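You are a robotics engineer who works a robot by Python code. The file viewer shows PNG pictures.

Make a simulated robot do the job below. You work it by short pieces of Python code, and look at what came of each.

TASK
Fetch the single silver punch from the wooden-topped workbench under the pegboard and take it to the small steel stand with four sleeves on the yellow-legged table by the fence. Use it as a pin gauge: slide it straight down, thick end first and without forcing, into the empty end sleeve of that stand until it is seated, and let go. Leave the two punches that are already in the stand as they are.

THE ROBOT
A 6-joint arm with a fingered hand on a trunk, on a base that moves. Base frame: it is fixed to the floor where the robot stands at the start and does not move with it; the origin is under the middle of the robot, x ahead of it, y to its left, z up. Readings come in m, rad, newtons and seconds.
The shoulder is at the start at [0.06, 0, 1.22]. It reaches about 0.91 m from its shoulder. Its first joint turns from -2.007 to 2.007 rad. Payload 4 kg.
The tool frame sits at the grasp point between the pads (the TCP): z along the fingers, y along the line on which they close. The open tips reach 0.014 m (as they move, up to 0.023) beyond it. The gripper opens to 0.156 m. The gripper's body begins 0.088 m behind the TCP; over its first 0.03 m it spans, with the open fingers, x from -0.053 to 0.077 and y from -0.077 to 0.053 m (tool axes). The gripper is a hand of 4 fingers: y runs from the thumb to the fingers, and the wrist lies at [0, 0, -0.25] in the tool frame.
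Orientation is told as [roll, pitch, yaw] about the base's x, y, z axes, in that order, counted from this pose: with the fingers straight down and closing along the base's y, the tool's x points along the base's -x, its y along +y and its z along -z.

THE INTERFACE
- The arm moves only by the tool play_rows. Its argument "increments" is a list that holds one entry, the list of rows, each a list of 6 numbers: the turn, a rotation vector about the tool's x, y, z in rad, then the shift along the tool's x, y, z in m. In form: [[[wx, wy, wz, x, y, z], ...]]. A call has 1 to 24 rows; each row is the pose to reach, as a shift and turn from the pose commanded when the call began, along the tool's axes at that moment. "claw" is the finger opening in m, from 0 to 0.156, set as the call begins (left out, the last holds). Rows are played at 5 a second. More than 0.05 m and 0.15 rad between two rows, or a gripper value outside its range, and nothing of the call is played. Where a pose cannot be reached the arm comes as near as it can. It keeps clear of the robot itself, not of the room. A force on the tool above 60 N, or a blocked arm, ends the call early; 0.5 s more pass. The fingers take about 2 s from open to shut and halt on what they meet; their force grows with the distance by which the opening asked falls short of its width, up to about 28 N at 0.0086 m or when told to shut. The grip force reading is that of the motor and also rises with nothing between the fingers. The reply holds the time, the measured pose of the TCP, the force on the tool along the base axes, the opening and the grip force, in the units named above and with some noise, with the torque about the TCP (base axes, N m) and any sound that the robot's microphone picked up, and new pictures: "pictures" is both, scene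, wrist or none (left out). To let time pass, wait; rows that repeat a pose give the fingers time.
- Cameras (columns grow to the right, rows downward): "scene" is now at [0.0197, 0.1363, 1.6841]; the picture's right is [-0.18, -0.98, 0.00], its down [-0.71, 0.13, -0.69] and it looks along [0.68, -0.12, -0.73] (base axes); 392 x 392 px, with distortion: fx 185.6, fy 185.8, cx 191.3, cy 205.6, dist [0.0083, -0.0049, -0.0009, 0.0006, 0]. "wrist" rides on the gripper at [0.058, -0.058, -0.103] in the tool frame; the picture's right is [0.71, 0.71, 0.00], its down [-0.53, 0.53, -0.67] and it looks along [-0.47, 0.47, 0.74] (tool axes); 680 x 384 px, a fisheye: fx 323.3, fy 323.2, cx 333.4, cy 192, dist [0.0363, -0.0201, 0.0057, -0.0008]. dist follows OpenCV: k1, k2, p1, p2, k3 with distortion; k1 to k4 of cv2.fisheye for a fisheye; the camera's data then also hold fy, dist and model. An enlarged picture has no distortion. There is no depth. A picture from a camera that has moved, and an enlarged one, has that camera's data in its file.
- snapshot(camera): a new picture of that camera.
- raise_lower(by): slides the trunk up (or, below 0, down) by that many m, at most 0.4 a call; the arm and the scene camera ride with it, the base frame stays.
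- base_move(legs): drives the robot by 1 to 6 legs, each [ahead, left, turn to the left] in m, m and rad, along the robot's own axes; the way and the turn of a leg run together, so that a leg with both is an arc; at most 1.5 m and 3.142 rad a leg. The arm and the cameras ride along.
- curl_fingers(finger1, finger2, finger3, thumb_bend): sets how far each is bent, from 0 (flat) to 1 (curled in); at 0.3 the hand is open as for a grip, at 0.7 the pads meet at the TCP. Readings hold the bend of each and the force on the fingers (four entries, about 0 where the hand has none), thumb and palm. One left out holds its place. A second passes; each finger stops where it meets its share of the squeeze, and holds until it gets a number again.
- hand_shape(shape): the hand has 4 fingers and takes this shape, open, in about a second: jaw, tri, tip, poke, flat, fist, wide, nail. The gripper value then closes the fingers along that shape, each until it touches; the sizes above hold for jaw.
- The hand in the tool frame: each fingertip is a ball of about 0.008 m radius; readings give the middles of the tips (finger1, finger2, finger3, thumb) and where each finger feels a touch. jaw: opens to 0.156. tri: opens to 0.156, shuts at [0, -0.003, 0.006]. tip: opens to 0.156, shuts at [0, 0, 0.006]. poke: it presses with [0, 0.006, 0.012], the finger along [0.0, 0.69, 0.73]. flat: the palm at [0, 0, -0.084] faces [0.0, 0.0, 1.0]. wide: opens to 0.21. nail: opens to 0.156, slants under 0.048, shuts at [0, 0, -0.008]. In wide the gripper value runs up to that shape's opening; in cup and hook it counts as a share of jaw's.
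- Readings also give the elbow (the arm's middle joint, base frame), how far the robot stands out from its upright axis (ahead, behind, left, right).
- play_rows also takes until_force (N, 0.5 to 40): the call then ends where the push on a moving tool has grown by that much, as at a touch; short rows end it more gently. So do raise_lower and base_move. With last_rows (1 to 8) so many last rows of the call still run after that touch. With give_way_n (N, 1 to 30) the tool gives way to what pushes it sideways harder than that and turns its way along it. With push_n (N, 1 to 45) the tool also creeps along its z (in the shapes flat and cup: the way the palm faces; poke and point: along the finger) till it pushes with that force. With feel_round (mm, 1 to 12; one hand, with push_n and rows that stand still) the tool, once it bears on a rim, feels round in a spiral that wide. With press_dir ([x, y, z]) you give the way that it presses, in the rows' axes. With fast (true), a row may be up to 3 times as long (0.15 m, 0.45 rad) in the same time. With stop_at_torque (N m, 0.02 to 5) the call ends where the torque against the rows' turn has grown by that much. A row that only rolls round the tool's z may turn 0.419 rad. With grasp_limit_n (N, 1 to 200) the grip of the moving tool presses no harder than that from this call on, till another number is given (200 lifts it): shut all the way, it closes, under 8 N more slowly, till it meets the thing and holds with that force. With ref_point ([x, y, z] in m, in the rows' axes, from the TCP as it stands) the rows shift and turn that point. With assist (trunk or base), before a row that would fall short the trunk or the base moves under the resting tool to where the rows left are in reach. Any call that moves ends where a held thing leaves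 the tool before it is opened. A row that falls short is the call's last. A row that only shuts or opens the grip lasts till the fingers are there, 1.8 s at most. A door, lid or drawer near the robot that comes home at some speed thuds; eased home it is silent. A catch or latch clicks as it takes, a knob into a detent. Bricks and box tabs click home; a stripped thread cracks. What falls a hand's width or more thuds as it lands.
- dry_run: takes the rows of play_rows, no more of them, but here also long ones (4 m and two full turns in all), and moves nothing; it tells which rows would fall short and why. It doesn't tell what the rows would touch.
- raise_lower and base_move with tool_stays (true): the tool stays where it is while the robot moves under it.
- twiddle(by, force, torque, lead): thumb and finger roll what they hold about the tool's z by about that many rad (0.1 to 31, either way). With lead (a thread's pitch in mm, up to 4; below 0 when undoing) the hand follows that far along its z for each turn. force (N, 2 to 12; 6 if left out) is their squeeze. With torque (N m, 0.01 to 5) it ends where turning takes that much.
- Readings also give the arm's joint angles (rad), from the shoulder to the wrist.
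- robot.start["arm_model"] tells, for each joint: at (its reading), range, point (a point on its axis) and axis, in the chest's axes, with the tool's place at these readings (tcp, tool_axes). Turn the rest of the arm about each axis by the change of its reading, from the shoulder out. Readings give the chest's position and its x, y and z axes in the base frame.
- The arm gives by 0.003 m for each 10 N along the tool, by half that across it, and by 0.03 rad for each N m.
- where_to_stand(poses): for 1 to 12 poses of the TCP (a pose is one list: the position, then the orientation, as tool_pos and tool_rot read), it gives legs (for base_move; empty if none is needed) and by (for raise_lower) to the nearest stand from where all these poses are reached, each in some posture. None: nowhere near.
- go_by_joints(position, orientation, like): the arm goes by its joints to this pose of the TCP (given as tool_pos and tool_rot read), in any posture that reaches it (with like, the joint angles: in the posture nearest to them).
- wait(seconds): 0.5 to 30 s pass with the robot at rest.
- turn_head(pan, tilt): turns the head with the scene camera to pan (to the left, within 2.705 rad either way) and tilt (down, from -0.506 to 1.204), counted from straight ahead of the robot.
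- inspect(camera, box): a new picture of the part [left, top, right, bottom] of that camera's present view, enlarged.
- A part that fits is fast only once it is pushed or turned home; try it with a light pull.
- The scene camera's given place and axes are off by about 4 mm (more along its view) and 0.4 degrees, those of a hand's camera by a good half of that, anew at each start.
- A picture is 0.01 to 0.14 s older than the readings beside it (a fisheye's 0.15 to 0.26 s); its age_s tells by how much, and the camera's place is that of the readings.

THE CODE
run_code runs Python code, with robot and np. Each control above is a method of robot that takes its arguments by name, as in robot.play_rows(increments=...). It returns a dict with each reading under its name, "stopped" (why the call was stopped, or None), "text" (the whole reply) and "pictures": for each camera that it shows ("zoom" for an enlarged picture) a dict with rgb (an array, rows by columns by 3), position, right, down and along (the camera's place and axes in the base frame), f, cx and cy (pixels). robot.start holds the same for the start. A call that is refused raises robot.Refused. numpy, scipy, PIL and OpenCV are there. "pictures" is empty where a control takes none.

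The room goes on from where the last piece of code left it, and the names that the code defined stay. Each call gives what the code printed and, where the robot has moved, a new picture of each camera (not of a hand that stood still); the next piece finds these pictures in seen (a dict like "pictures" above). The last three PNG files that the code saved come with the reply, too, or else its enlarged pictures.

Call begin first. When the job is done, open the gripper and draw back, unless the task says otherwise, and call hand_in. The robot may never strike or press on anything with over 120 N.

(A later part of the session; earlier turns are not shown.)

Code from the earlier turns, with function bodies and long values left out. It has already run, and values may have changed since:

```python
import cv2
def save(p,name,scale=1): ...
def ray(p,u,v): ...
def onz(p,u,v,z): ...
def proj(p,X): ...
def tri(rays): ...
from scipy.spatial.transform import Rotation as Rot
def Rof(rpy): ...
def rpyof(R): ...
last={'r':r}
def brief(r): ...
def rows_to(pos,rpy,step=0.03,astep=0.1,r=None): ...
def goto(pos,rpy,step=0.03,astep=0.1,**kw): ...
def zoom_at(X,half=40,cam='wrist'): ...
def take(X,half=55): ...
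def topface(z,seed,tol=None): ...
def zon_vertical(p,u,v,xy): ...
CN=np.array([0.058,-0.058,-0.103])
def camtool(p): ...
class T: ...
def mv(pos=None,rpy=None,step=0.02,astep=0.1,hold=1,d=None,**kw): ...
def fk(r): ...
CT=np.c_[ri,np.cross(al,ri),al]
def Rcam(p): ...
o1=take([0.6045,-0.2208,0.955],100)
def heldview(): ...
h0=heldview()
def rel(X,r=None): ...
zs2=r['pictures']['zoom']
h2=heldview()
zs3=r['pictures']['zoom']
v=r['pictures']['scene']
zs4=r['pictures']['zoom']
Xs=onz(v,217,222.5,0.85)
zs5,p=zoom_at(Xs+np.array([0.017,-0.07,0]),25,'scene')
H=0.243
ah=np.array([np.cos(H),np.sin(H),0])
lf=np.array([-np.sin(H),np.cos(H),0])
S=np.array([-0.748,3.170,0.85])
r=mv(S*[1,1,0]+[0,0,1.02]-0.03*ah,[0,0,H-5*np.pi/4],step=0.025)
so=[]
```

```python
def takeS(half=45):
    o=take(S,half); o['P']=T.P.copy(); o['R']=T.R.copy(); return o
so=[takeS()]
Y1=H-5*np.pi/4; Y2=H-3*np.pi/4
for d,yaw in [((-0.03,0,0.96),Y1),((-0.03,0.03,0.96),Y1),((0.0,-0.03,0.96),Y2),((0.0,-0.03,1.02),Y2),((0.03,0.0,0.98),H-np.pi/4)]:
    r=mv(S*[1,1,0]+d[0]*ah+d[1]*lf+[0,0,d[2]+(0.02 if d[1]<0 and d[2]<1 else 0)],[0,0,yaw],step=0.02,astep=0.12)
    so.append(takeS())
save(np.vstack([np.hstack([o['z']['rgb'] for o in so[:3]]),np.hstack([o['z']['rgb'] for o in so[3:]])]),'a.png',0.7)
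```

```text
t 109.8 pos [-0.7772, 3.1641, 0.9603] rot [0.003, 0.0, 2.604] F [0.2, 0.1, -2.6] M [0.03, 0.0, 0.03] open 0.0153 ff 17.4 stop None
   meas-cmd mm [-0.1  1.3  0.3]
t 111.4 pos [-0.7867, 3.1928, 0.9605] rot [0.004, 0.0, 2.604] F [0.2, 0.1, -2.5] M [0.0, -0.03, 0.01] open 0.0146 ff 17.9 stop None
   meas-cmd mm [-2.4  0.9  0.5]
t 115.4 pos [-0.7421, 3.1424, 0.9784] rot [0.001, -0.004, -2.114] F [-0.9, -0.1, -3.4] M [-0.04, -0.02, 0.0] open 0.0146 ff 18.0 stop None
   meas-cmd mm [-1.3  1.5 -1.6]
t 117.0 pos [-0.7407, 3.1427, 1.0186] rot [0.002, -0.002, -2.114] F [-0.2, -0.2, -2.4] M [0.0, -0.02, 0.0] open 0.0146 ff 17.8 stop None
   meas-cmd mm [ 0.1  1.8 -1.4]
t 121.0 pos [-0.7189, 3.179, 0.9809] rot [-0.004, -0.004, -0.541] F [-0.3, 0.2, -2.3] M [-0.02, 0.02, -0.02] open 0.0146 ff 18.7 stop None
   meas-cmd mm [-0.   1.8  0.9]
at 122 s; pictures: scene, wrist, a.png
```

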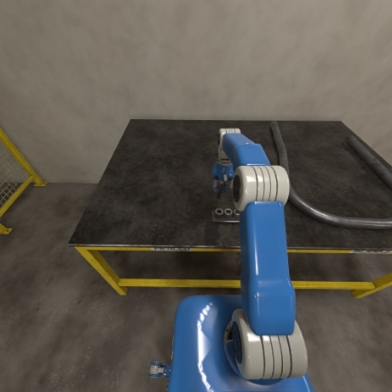

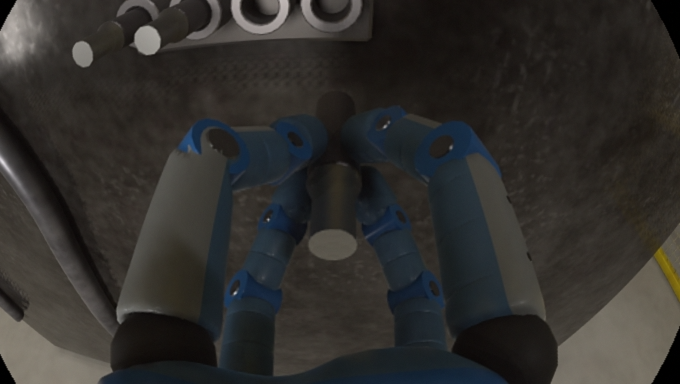

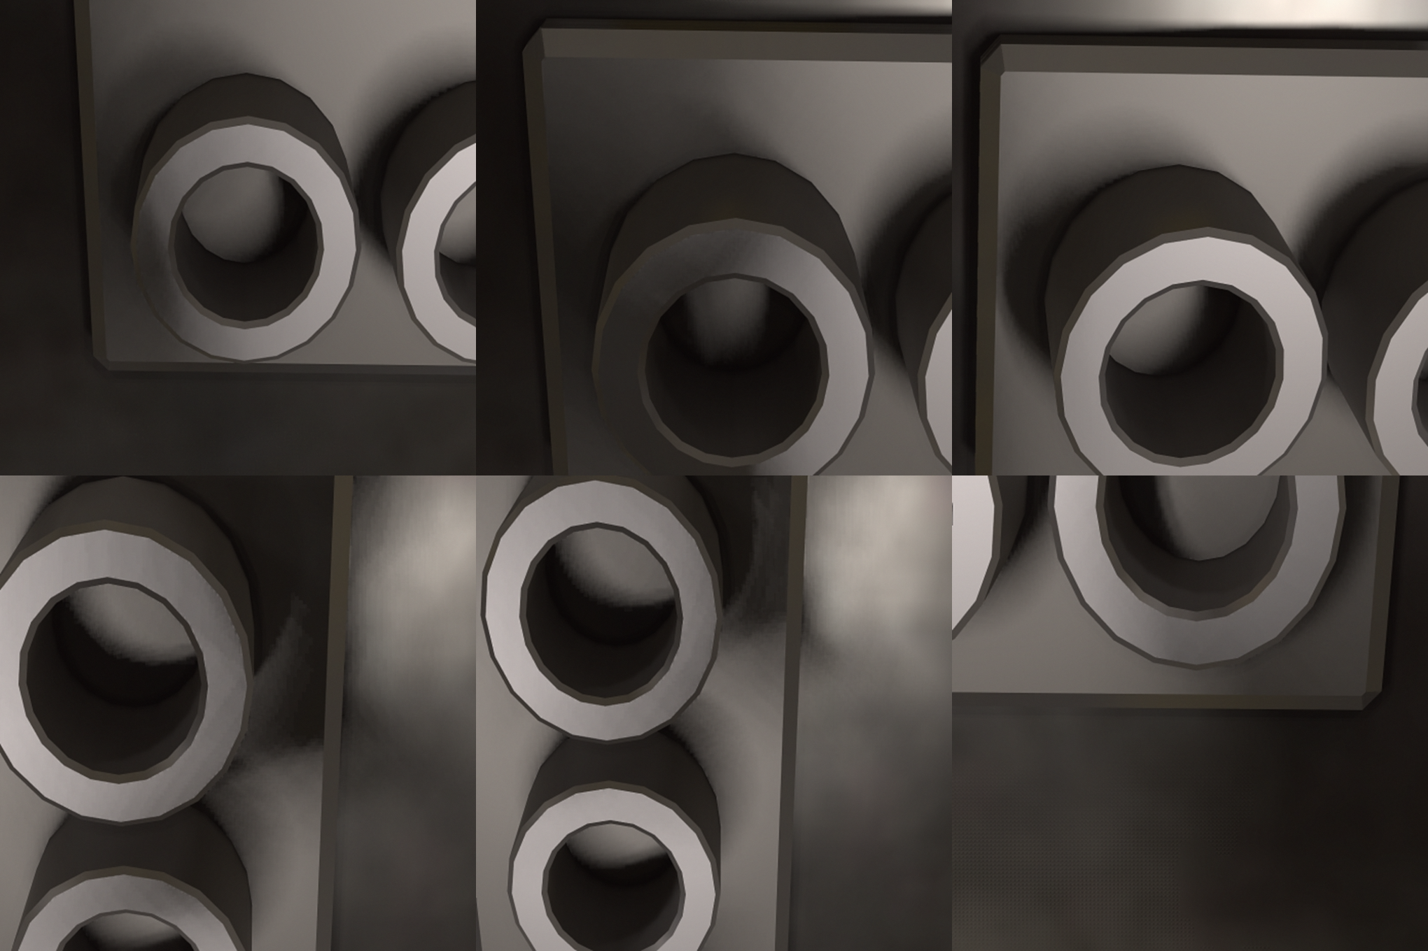

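```python
from scipy.optimize import least_squares
from scipy.ndimage import map_coordinates,gaussian_filter
cs=[(351,347),(367,521),(341,530),(161,289),(179,193),(350,46)]
X,e=tri([ray(o['z'],*c) for o,c in zip(so,cs)]);print(X,np.array(e),rel(X))
def projN(p,X):
    q=np.atleast_2d(X)-p['position']; w=q@p['along']
    return np.c_[p['f']*(q@p['right'])/w+p['cx'],p['f']*(q@p['down'])/w+p['cy']]
def ringedges(z,C,r0,r1,sign,n=120,minq=0.03):
    g=gaussian_filter(np.log(z['rgb'].astype(float).mean(2)+5),1.0)
    pts=[]
    for a in np.linspace(0,2*np.pi,n,endpoint=False):
        rr=np.linspace(r0,r1,120); P=C+np.outer(rr,[np.cos(a),np.sin(a),0]); uv=projN(z,P)
        if uv.min()<3 or uv.max()>g.shape[0]-4: continue
        pr=np.exp(map_coordinates(g,[uv[:,1],uv[:,0]],order=1)); dd=np.gradient(pr)*sign
        k=np.argmax(dd)
        if 3<k<116 and pr[min(k+10,119)]*(sign>0)+pr[max(k-10,0)]*(sign<0)>85: pts.append(uv[k])
    return np.array(pts)
vis=[]
for o,c in zip(so,cs):
    C=onz(o['z'],*c,X[2])
    o['in']=ringedges(o['z'],C,0.009,0.0155,1); o['out']=ringedges(o['z'],C,0.0155,0.022,-1)
    im=o['z']['rgb'].copy()
    for k,col in (('in',(255,0,0)),('out',(0,255,0))):
        for u,w in o[k]: cv2.circle(im,(int(round(u)),int(round(w))),2,col,-1)
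    vis.append(im)
    res=[]
    for k in ('in','out'):
        P=np.array([onz(o['z'],u,w,X[2]) for u,w in o[k]])[:,:2]
        s=least_squares(lambda x:np.linalg.norm(P-x[:2],axis=1)-x[2],[X[0],X[1],0.015],loss='soft_l1',f_scale=2e-4); res.append(s.x*1000)
    print(res, 'cam-cmd',(o['z']['position']-(o['P']+Rcam(o['z'])@CN))*1000, rpyof(Rcam(o['z'])),o['rot'])
save(np.vstack([np.hstack(vis[:3]),np.hstack(vis[3:])]),'a.png',0.7)
```

```text
[-0.7661  3.1643  0.867 ] [0.0004 0.001  0.0005 0.0007 0.0004 0.0019] [0.6084 0.0077 0.867 ]
[array([-767.3294, 3163.8884,   13.3989]), array([-767.332 , 3163.898 ,   18.8287])] cam-cmd [ 0.0545  0.8236 -1.742 ] [ 0.005  -0.0029  2.6026] [0.004, 0.0, 2.604]
[array([-767.0749, 3163.0212,   13.5172]), array([-767.1127, 3163.0746,   19.0326])] cam-cmd [ 0.3862 -0.8493  0.1677] [ 0.0061 -0.0019  2.6029] [0.004, 0.0, 2.604]
[array([-766.7844, 3163.5394,   13.4906]), array([-766.7905, 3163.5373,   18.9602])] cam-cmd [ 0.0068  0.0795 -0.2793] [ 0.0048 -0.0007  2.6041] [0.003, 0.0, 2.604]
[array([-765.3003, 3163.7608,   13.3782]), array([-765.2977, 3163.7593,   18.7996])] cam-cmd [ 0.8807  1.5497 -2.9115] [ 0.0012 -0.0037 -2.1163] [0.002, -0.002, -2.114]
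[array([-765.7347, 3162.9229,   13.4957]), array([-765.7375, 3162.917 ,   18.9681])] cam-cmd [-0.0033  1.8326 -0.0577] [ 0.0018 -0.0058 -2.1166] [0.002, -0.002, -2.114]
[array([-767.0853, 3165.9161,   13.3975]), array([-767.0086, 3165.9234,   18.8282])] cam-cmd [-1.595   2.0377 -0.6025] [-0.0039 -0.0022 -0.5439] [-0.004, -0.002, -0.543]
at 122 s; pictures: a.png
```

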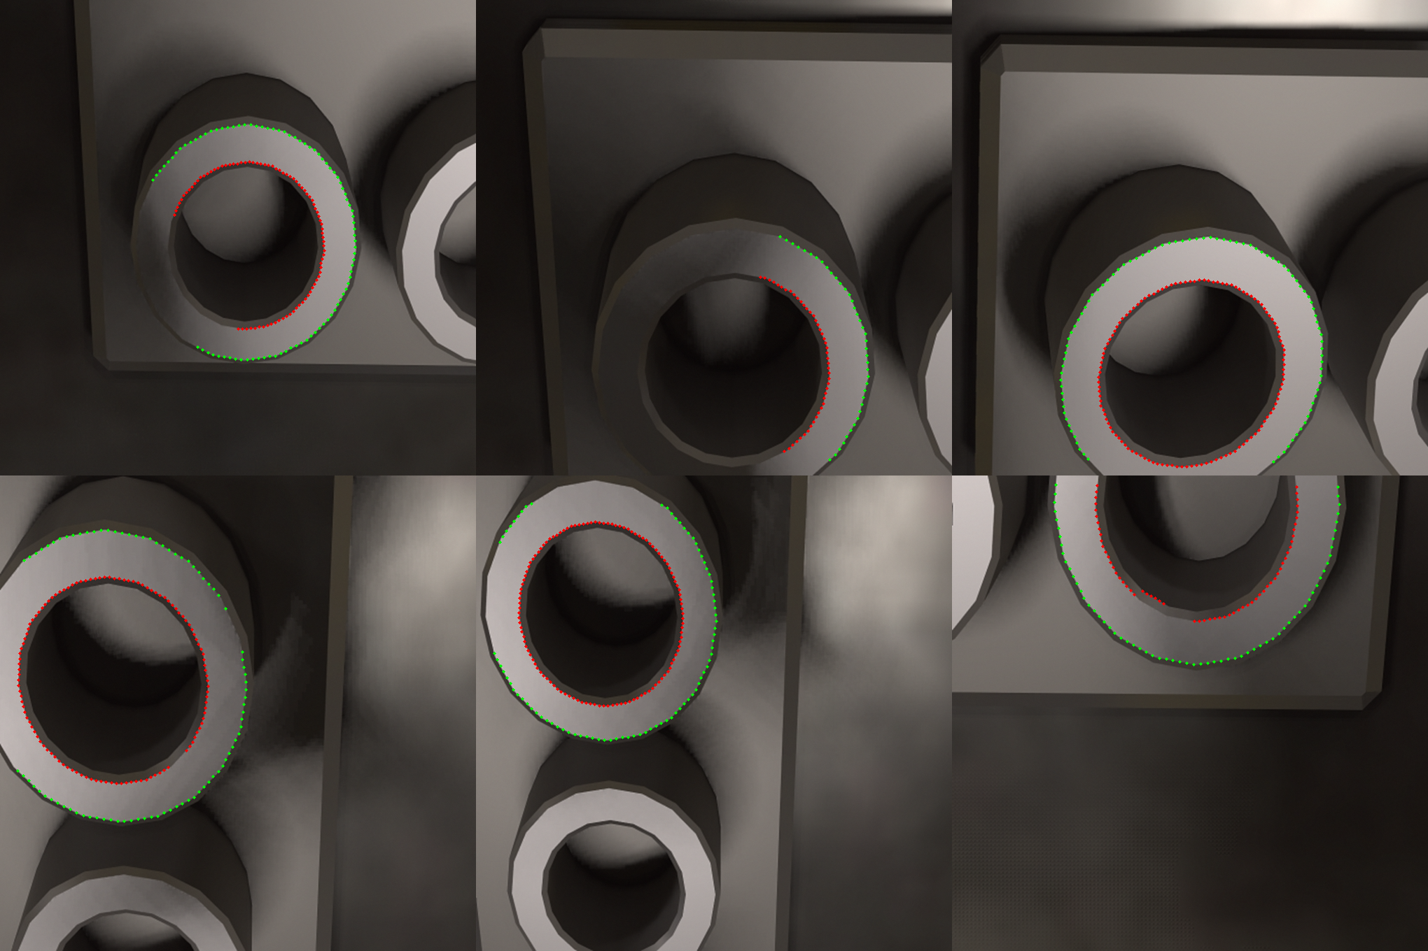

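```python
r=mv([-0.7666,3.164,0.975],[0,0,Y2],step=0.02,astep=0.12)
h3=heldview()
def intool(z):
    # the same picture, with the camera's nominal place in the tool frame
    q=dict(z); q['position']=CN.copy(); q['right'],q['down'],q['along']=CT[:,0],CT[:,1],CT[:,2]; return q
for nm,z in (('o1',o1['z']),('h0',h0['z']),('h2',h2['z']),('h3',h3['z'])): print(nm,z['f'],z['cx'],z['cy'])
def enh(im,g=3.0): return np.clip(im.astype(float)*g,0,255).astype(np.uint8)
def warp_to(z,zt):
    s=zt['f']/z['f']; M=np.array([[s,0,zt['cx']-s*z['cx']],[0,s,zt['cy']-s*z['cy']]])
    return cv2.warpAffine(z['rgb'],M,(680,680),flags=cv2.INTER_CUBIC)
A=warp_to(o1['z'],h3['z'])
save(np.hstack([enh(A)[:,190:500],enh(h2['z']['rgb'],2)[:,190:500],enh(h3['z']['rgb'])[:,190:500]]),'a.png',1.8)
```

```text
t 125.0 pos [-0.7662, 3.1654, 0.974] rot [-0.001, -0.002, -2.114] F [0.1, -0.1, -2.7] M [-0.01, 0.03, -0.01] open 0.015 ff 18.3 stop None
   meas-cmd mm [ 0.4  1.4 -1. ]
o1 1011.3 348.6 453.5
h0 1019.4 341.5 418.2
h2 1019.4 341.5 418.2
h3 1019.4 341.5 418.2
at 126 s; pictures: scene, wrist, a.png
```

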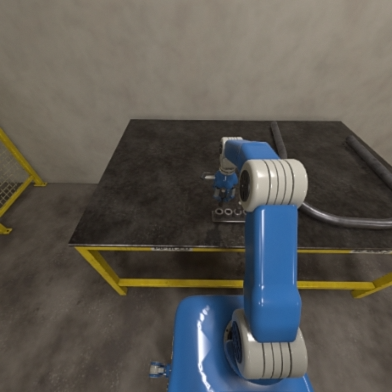

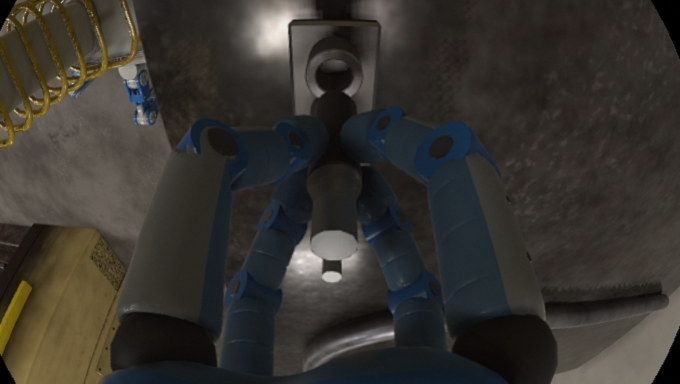

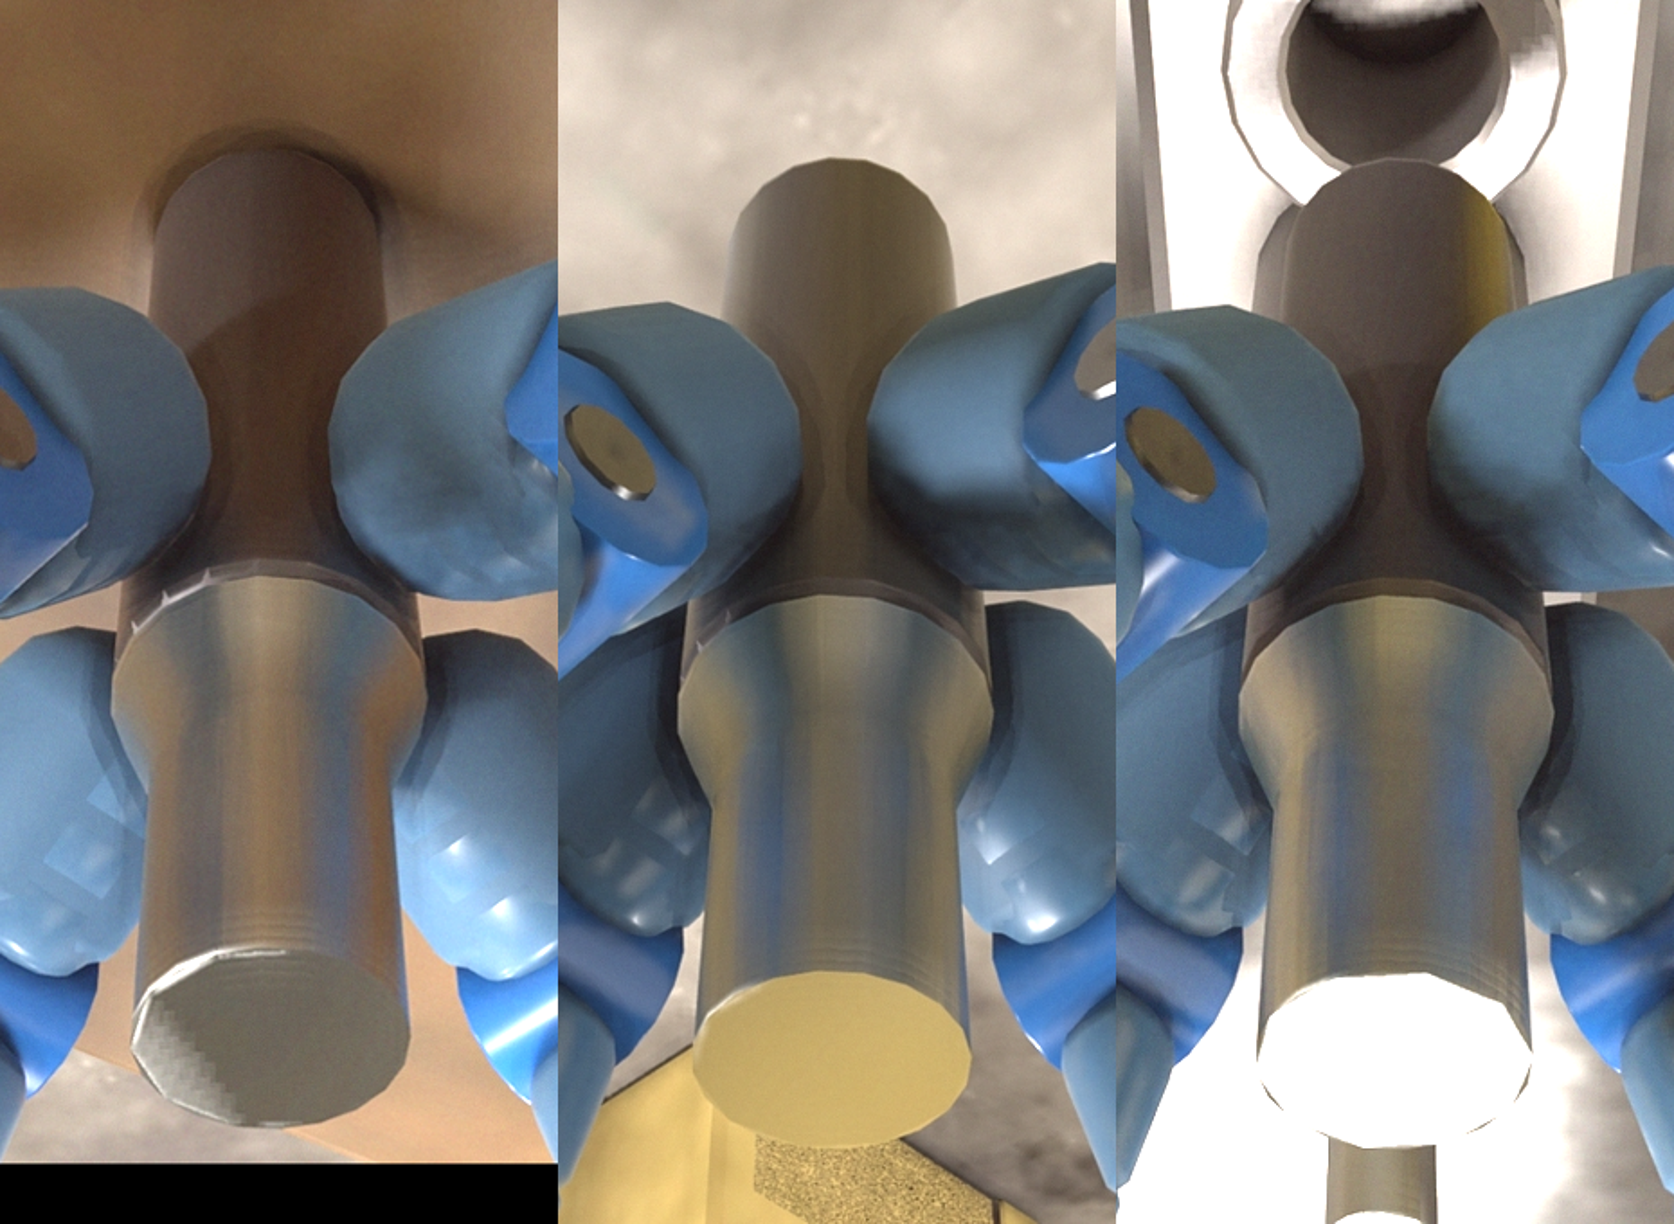

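```python
ax_t=np.array([-0.0015,0.0185,1.0]); ax_t/=np.linalg.norm(ax_t)
def plumb(yaw):
    R=Rof([0,0,yaw]); a=R@ax_t; w=np.cross(a,[0,0,-1.]); return rpyof(Rot.from_rotvec(w).as_matrix()@R)
print(plumb(Y2), rpyof(T.R))
S=np.array([-0.7666,3.164,0.867])
r=mv([-0.7666,3.163,0.940],plumb(Y2),step=0.007,until_force=3,hold=2)
print('axis',Rof(r['tool_rot'])@ax_t)
def look(box=[283,30,383,130]):
    r=robot.wait(seconds=0.6); last['r']=r
    z=robot.inspect(camera='wrist',box=box)['pictures']['zoom']
    return dict(z=z,r=r,P=T.P.copy(),R=T.R.copy())
l1=look([278,40,388,150]); save(enh(l1['z']['rgb'],1.7),'a.png',1.5)
z,p=zoom_at(S+[0,0,0.02],17,'scene'); save(enh(z['rgb'],1.7),'b.png',2.5); l1['s']=z
```

```text
[-0.0185  0.0015 -2.1132] [ 0.      0.     -2.1132]
t 127.9 pos [-0.7666, 3.1639, 0.9396] rot [-0.022, 0.001, -2.112] F [-0.5, -0.3, -3.4] M [0.02, 0.0, 0.0] open 0.0152 ff 17.9 stop None
   meas-cmd mm [ 0.   0.9 -0.4]
axis [-0.0033  0.0014 -1.    ]
at 129 s; pictures: scene, wrist, a.png, b.png
```

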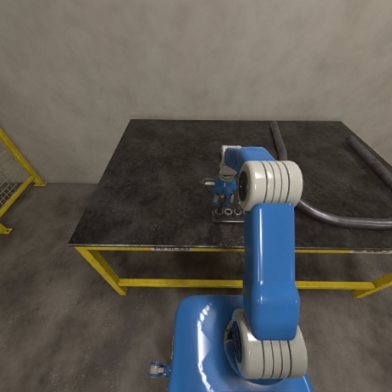

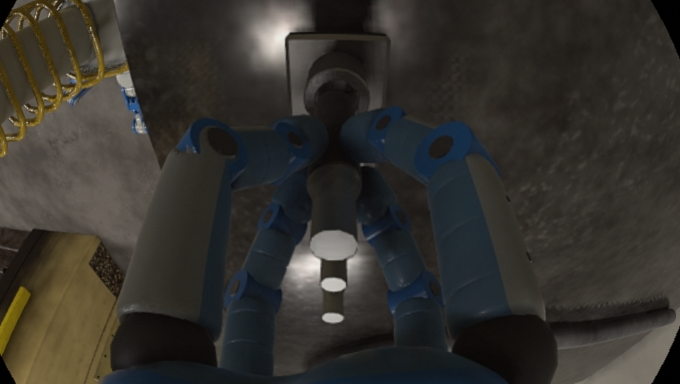

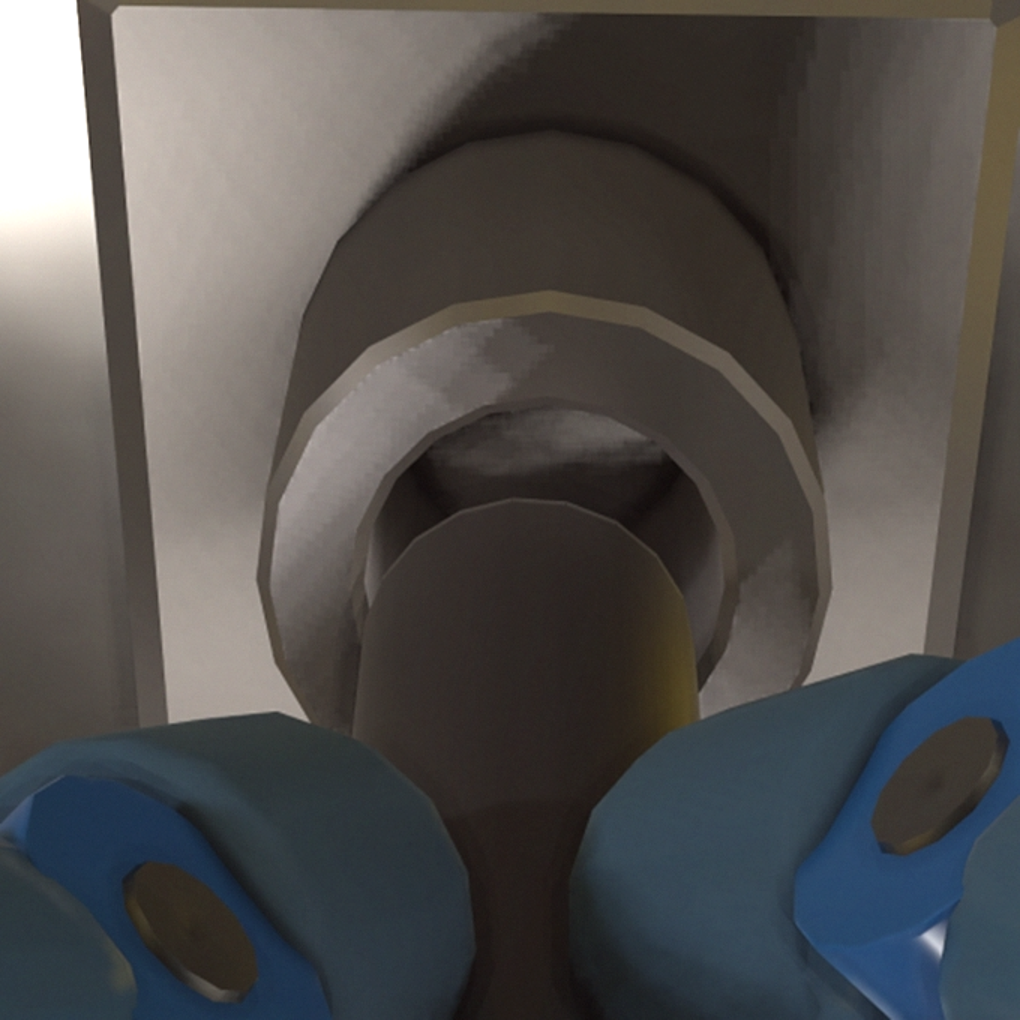

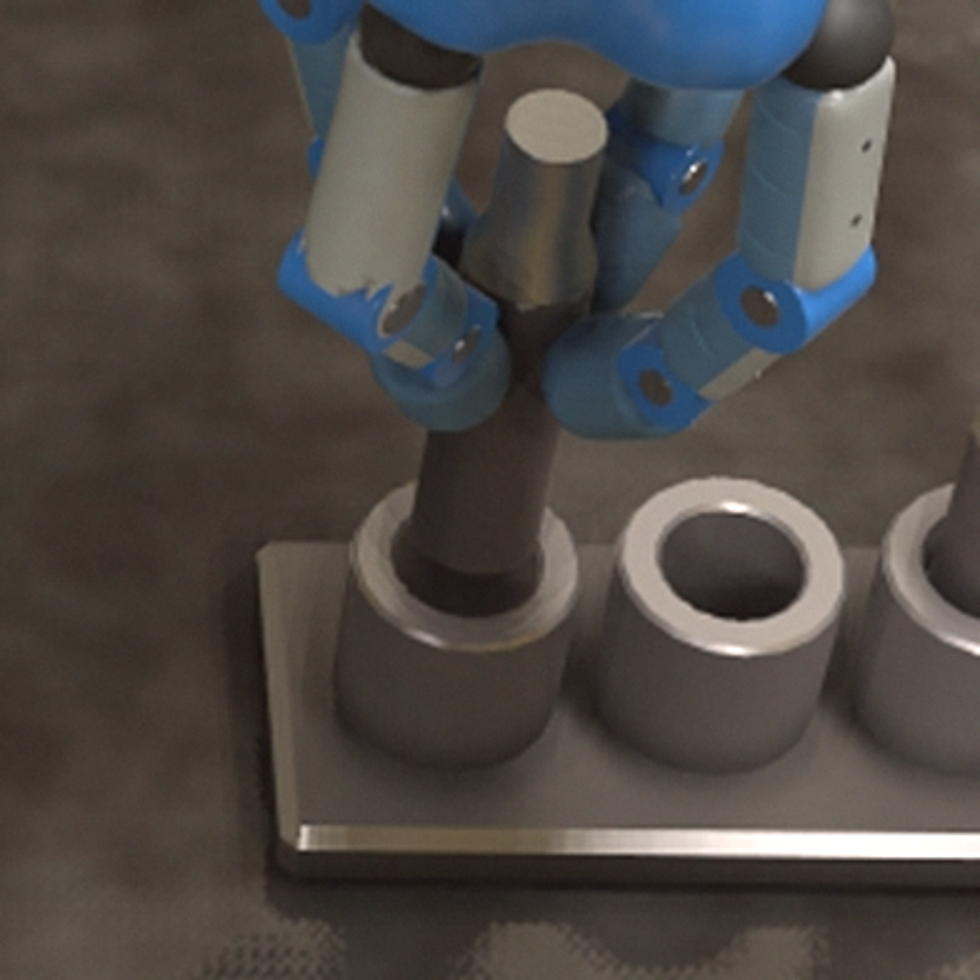

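```python
def circ(z,pts,h,sc=1.5):
    P=np.array([onz(z,(u+.5)/sc-.5,(w+.5)/sc-.5,h) for u,w in pts])[:,:2]
    s=least_squares(lambda x:np.linalg.norm(P-x[:2],axis=1)-x[2],[*S[:2],0.012]); return s.x,np.abs(s.fun).max()
z=l1['z']
outer=[(271,575),(815,588),(551,312),(310,425),(780,437),(375,365),(722,372),(458,323),(640,327),(286,660),(803,670)]
inner=[(353,578),(737,582),(548,398),(387,478),(705,485),(428,435),(665,440),(728,640)]
pb=[(515,499),(565,503),(468,510),(615,520),(420,537),(655,555),(385,578),(683,600),(365,620),(693,645)]
print(z['position'],z['position']-Rcam(z)@CN,Rcam(z)@ax_t)
for h in (0.865,0.867,0.869):
    print('ring',h,circ(z,outer,h),circ(z,inner,h))
for h in (0.874,0.877,0.880):
    print('punch',h,circ(z,pb,h))
s=l1['s']
print('scene ring',rel(onz(s,465/2.5,565/2.5,0.867)),'punch bottom',rel(onz(s,478/2.5,523/2.5,0.877)),'top',rel(onz(s,557/2.5,126/2.5,0.977)))
print('others', rel(onz(zs5,458/2,402/2,0.867)),rel(onz(zs5,505/2,264/2,0.93)),zon_vertical(zs5,505/2,264/2,onz(zs5,462/2,402/2,0.867)[:2]))
print('plate top',zon_vertical(zs5,163/2,466/2,onz(zs5,175/2,398/2,0.867)[:2]))
```

```text
[-0.7851  3.2427  1.0436] [-0.7671  3.1642  0.9394] [-0.0017 -0.0002 -1.    ]
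ring 0.865 (array([-0.7655,  3.1624,  0.0193]), np.float64(0.00031682897477797525)) (array([-0.7654,  3.1623,  0.0135]), np.float64(0.00015724323392691565))
ring 0.867 (array([-0.7657,  3.1633,  0.0191]), np.float64(0.0003132813141735018)) (array([-0.7657,  3.1632,  0.0133]), np.float64(0.00015548237712687506))
ring 0.869 (array([-0.766 ,  3.1642,  0.0189]), np.float64(0.0003097335151987998)) (array([-0.7659,  3.1641,  0.0132]), np.float64(0.00015372162892819154))
punch 0.874 (array([-0.7663,  3.1613,  0.0112]), np.float64(0.0001181450225593312))
punch 0.877 (array([-0.7666,  3.1627,  0.011 ]), np.float64(0.00011605440854168918))
punch 0.88 (array([-0.7669,  3.1642,  0.0108]), np.float64(0.00011396542004286393))
scene ring [0.6109 0.0118 0.867 ] punch bottom [0.612  0.0105 0.877 ] top [0.61   0.0097 0.977 ]
others [ 0.6105 -0.0788  0.867 ] [ 0.6128 -0.0817  0.93  ] [-0.7429  3.079   0.9328]
plate top [-0.7631  3.1687  0.832 ]
at 129 s; pictures: none, as the robot has not moved
```

```python
r=mv(d=[0.0009,0.0007,-0.007],step=0.002,until_force=2.5,hold=2)
l2=look([278,40,388,150]); save(enh(l2['z']['rgb'],1.7),'a.png',1.5); print(l2['r']['mean force'])
z,p=zoom_at(S+[0,0,0.02],17,'scene'); save(enh(z['rgb'],1.7),'b.png',2.5); l2['s']=z
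```

```text
t 130.2 pos [-0.7659, 3.1653, 0.9326] rot [-0.022, 0.001, -2.112] F [-0.4, 0.0, -2.6] M [0.0, -0.02, 0.0] open 0.0154 ff 18.0 stop None
   meas-cmd mm [-0.2  1.6 -0.4]
[-0.03, -0.22, -2.71]
at 131 s; pictures: scene, wrist, a.png, b.png
```

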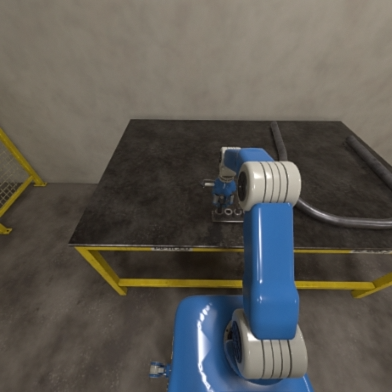

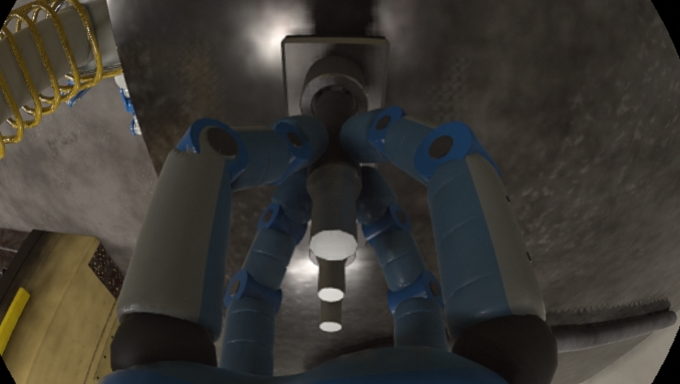

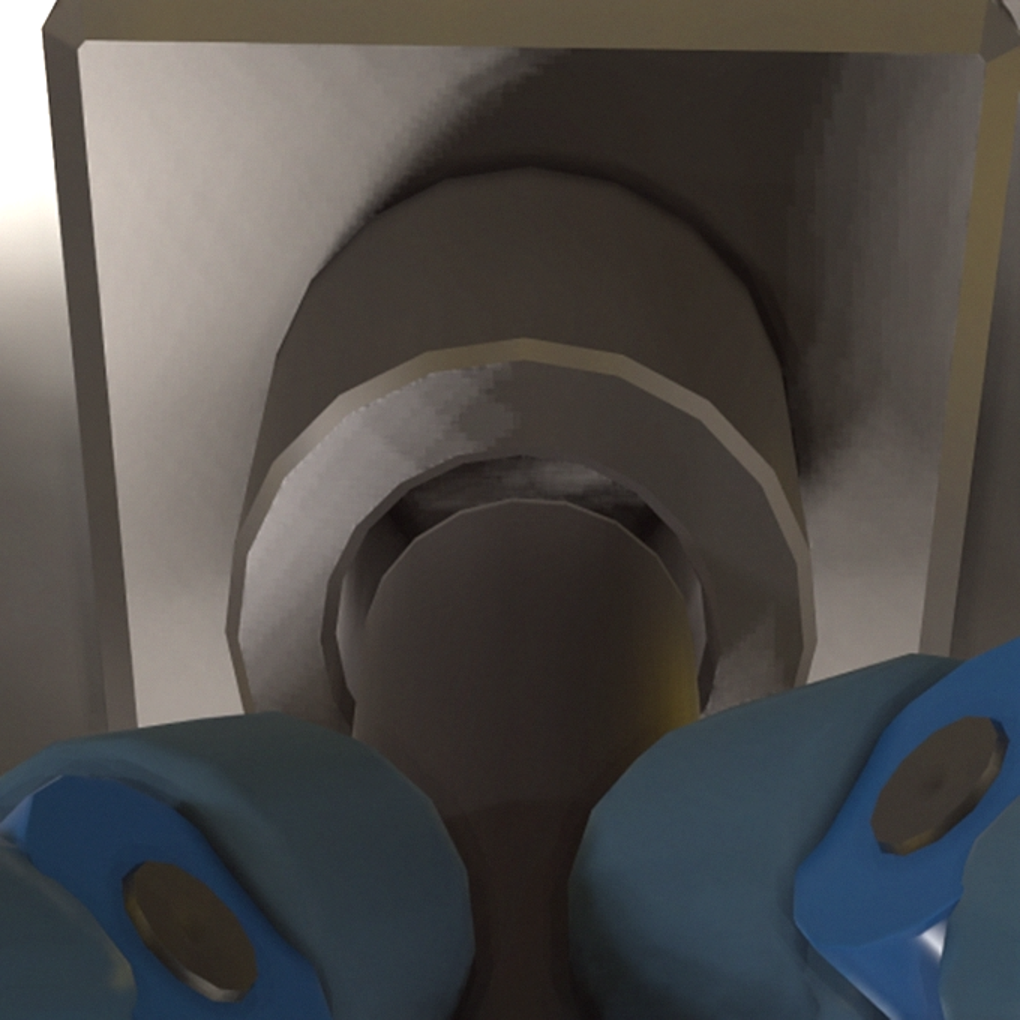

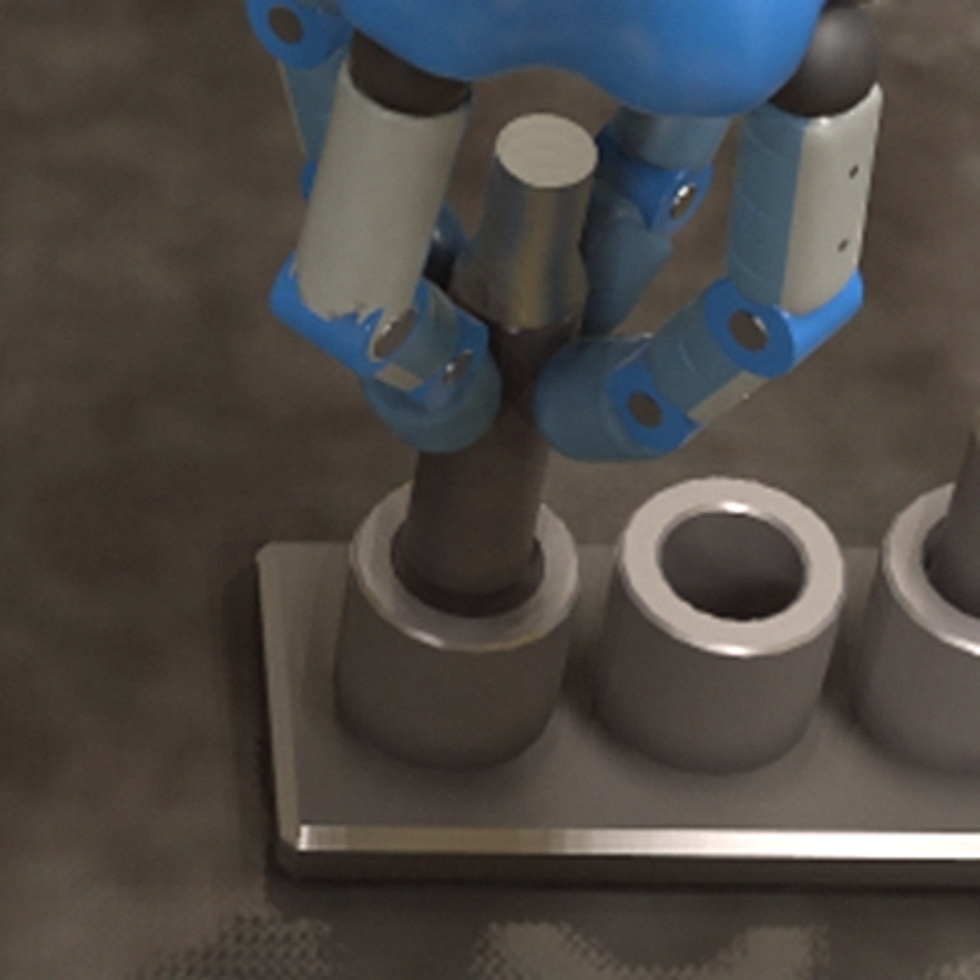

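```python
r=mv(d=-0.0003*ah+[0,0,-0.012],step=0.0008,until_force=2.5,hold=2)
l3=look([278,40,388,150]); save(enh(l3['z']['rgb'],1.7),'a.png',1.2); print(l3['r']['mean force'],l3['r']['moment'])
z,p=zoom_at(S+[0,0,0.02],17,'scene'); save(enh(z['rgb'],1.7),'b.png',2); l3['s']=z
```

```text
t 134.9 pos [-0.7663, 3.165, 0.9206] rot [-0.022, 0.001, -2.112] F [0.4, 0.2, -2.9] M [-0.01, -0.01, 0.0] open 0.0154 ff 18.3 stop None
   meas-cmd mm [-0.3  1.4 -0.4]
[0.22, -0.43, -2.24] [-0.01, -0.03, -0.01]
at 136 s; pictures: scene, wrist, a.png, b.png
```

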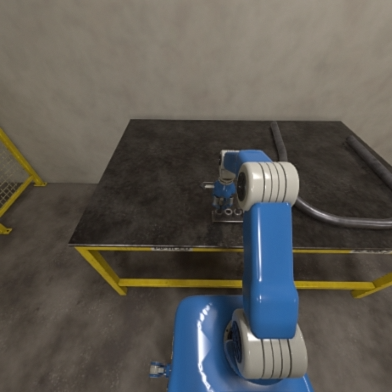

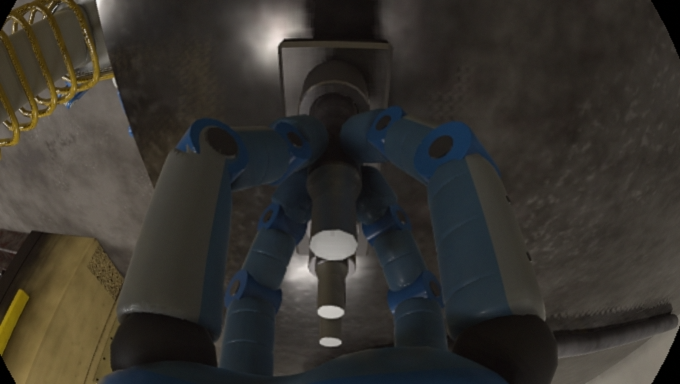

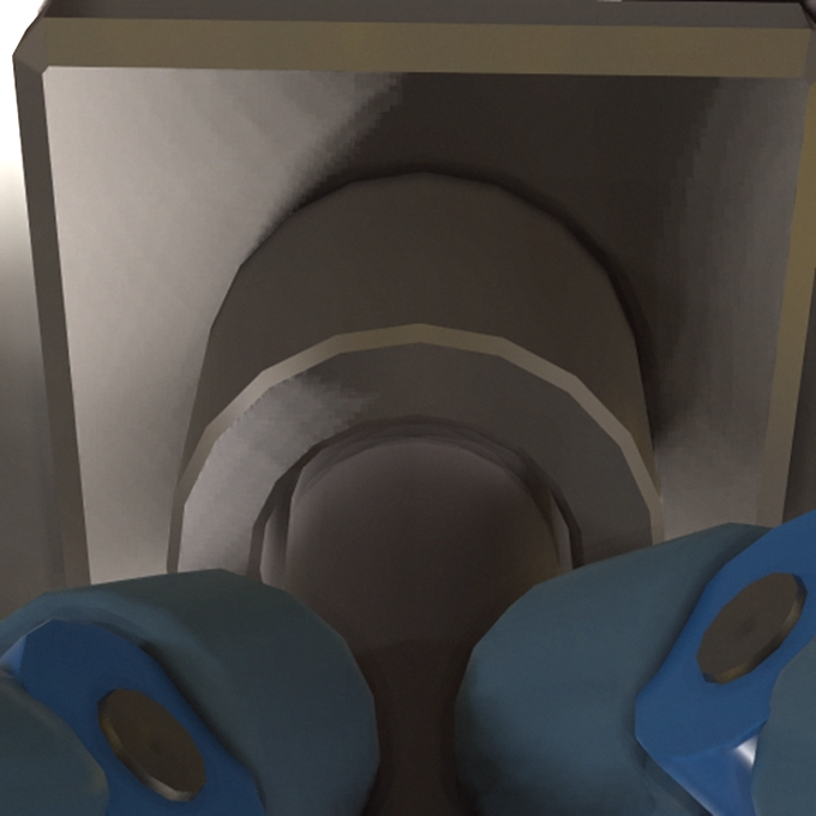

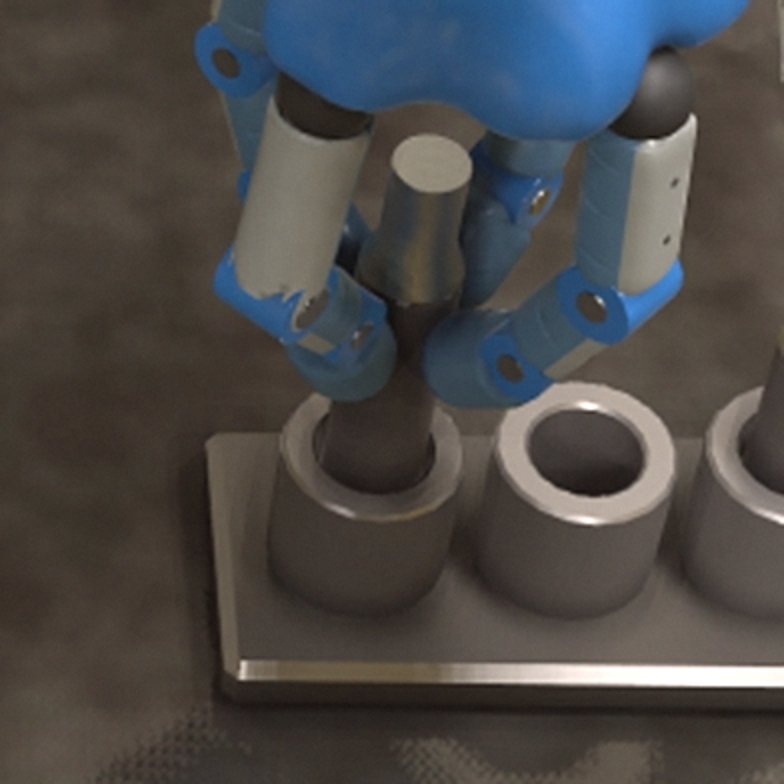

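```python
r=mv(d=-0.0002*ah+[0,0,-0.020],step=0.001,until_force=3,hold=2)
print(r.get('mean force'))
if not r['stopped']:
    r=mv(d=[0,0,-0.010],step=0.0005,until_force=3.5,hold=2)
    print(r['text'])
l4=look([233,70,433,270]); save(enh(l4['z']['rgb'],1.7),'a.png',1.2); print(l4['r']['mean force'],l4['r']['moment'],l4['r']['tool_pos'])
z,p=zoom_at(S+[0.01,-0.04,0.02],24,'scene'); save(enh(z['rgb'],1.7),'b.png',2.5); l4['s']=z
```

```text
t 140.6 pos [-0.768, 3.1659, 0.899] rot [-0.022, 0.001, -2.112] F [-0.2, 0.6, -2.6] M [-0.01, 0.04, -0.01] open 0.0154 ff 18.1 stop None
   meas-cmd mm [-1.8  2.3 -2. ]
[0.2, 0.12, -2.69]
t 143.6 pos [-0.7677, 3.1652, 0.8962] rot [-0.022, 0.001, -2.112] F [0.5, 0.5, -1.6] M [0.0, 0.01, 0.01] open 0.0147 ff 17.8 stop stopped in row 12: the force on the tool changed by as much as was asked; the commanded pose now lies on the row's line, as far along as the tool got
clock: 143.6
tool_pos: [-0.7677, 3.1652, 0.8962]
tool_rot: [-0.022, 0.001, -2.112]
force: [0.5, 0.5, -1.6]
moment: [0.0, 0.01, 0.01]
opening: 0.0147
finger_force: 17.8
shape: jaw
bend: [0.66, 0.66, 0.66, 0.66]
finger forces: [17.0, 17.6, 16.7, 0.0, 17.4, 0.0]
fingertips: [[0.0151, -0.0004, 0.0055], [0.0002, 0.0165, 0.0063], [-0.0155, 0.0006, 0.007], [0.0004, -0.0145, 0.0063]]
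touch: [[0.0099, -0.0001, 0.0059], [0.0002, 0.0117, 0.006], [-0.0113, -0.0004, 0.0059], [0.0003, -0.0098, 0.0065]]
joint angles: [-0.007, 0.773, 0.0, 1.412, 0.021, 0.97, 0.78]
elbow: [-1.0601, 3.0857, 1.3195]
joints allow a turn about the tool's z of: [2.094, -3.665]
trunk travel left (down, up): [-0.678, 0.312]
robot x, y, heading: [-1.3547, 3.0105, 0.243]
stands out: [0.663, 0.324, 0.372, 0.373]
chest position: [-1.3535, 3.0108, 1.1239]
chest axes: [[0.9706, 0.2406, -0.0001], [-0.2406, 0.9706, 0.0], [0.0001, 0.0, 1.0]]
head pan, tilt: [-0.002, 0.85]
stopped in row 12: the force on the tool changed by as much as was asked; the commanded pose now lies on the row's line, as far along as the tool got
[0.03, 0.29, -2.28] [0.02, 0.01, -0.03] [-0.7676, 3.1652, 0.8962]
at 144 s; pictures: scene, wrist, a.png, b.png
```

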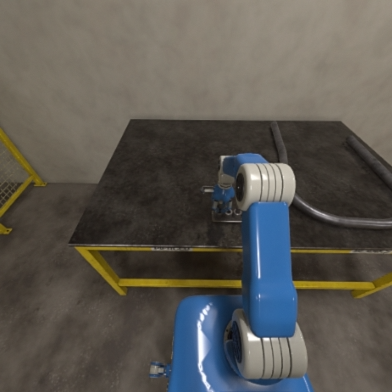

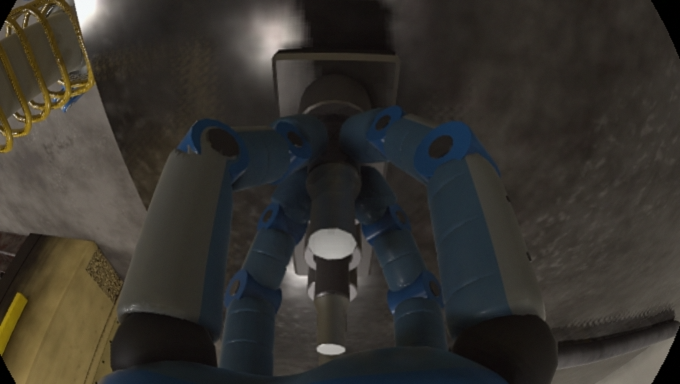

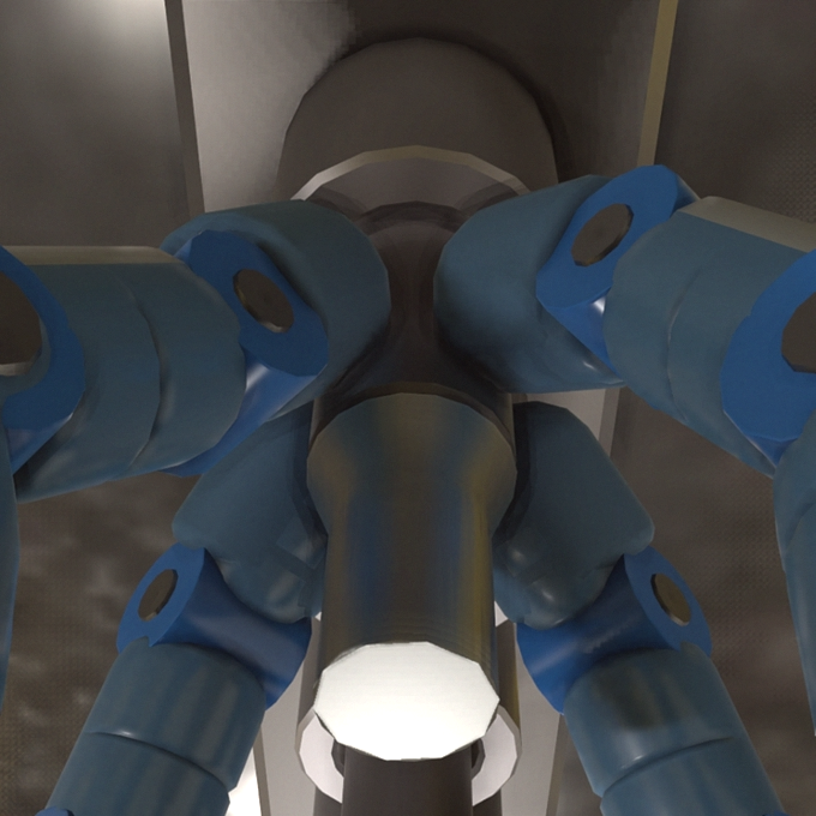

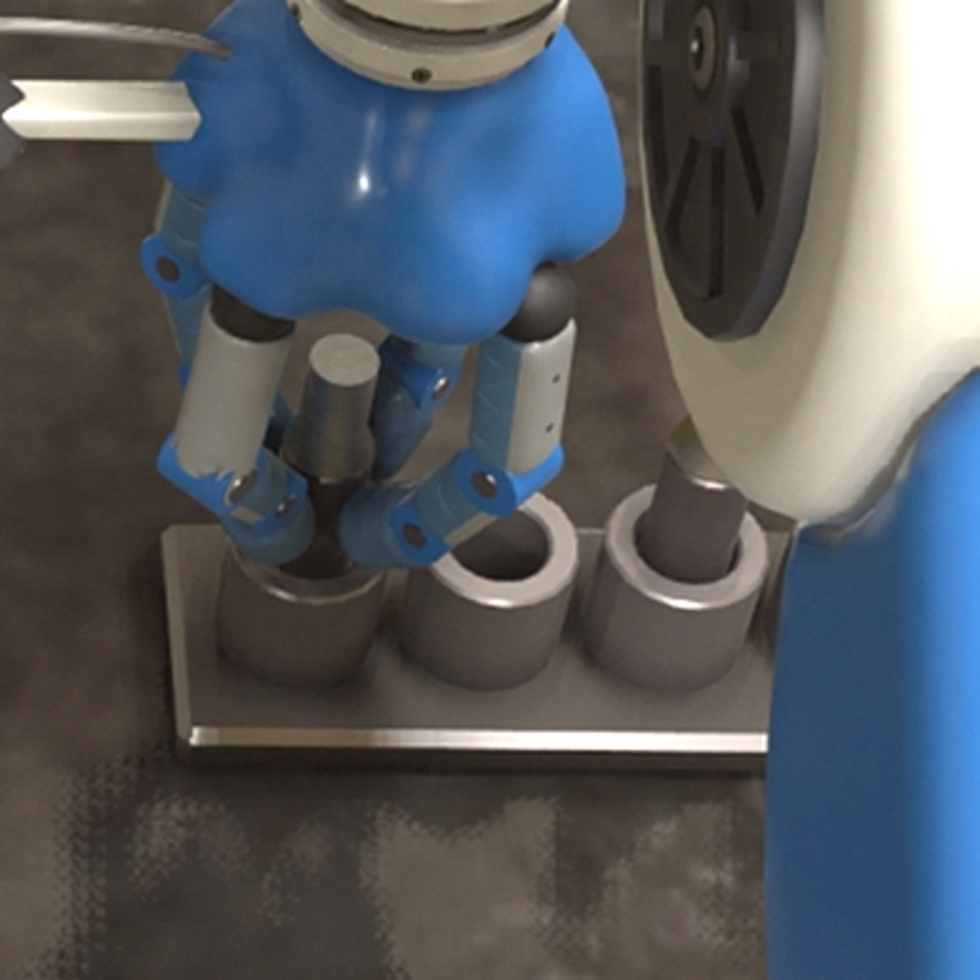

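```python
for i in range(4):
    r=mv(d=[0,0,-0.0005],step=0.0005,hold=3)
    print(r.get('mean force'))
    if r['mean force'][2]>0.3: break
```

```text
t 145.5 pos [-0.7676, 3.1653, 0.896] rot [-0.022, 0.001, -2.112] F [-0.7, 0.1, -0.1] M [-0.02, 0.0, 0.02] open 0.0151 ff 18.2 stop None
   meas-cmd mm [0.1 0.1 0.3]
[-0.11, 0.14, -0.46]
t 146.8 pos [-0.7676, 3.1653, 0.896] rot [-0.022, 0.001, -2.112] F [-0.6, 0.5, -0.4] M [-0.06, -0.03, 0.01] open 0.0151 ff 18.0 stop None
   meas-cmd mm [0.1 0.1 0.8]
[0.03, -0.09, -0.44]
t 148.1 pos [-0.7676, 3.1653, 0.8959] rot [-0.022, 0.001, -2.112] F [-0.1, 0.8, 1.5] M [-0.04, 0.02, 0.01] open 0.0151 ff 17.8 stop None
   meas-cmd mm [0.1 0.1 1.2]
[0.01, 0.23, 2.28]
at 148 s; pictures: scene, wrist
```

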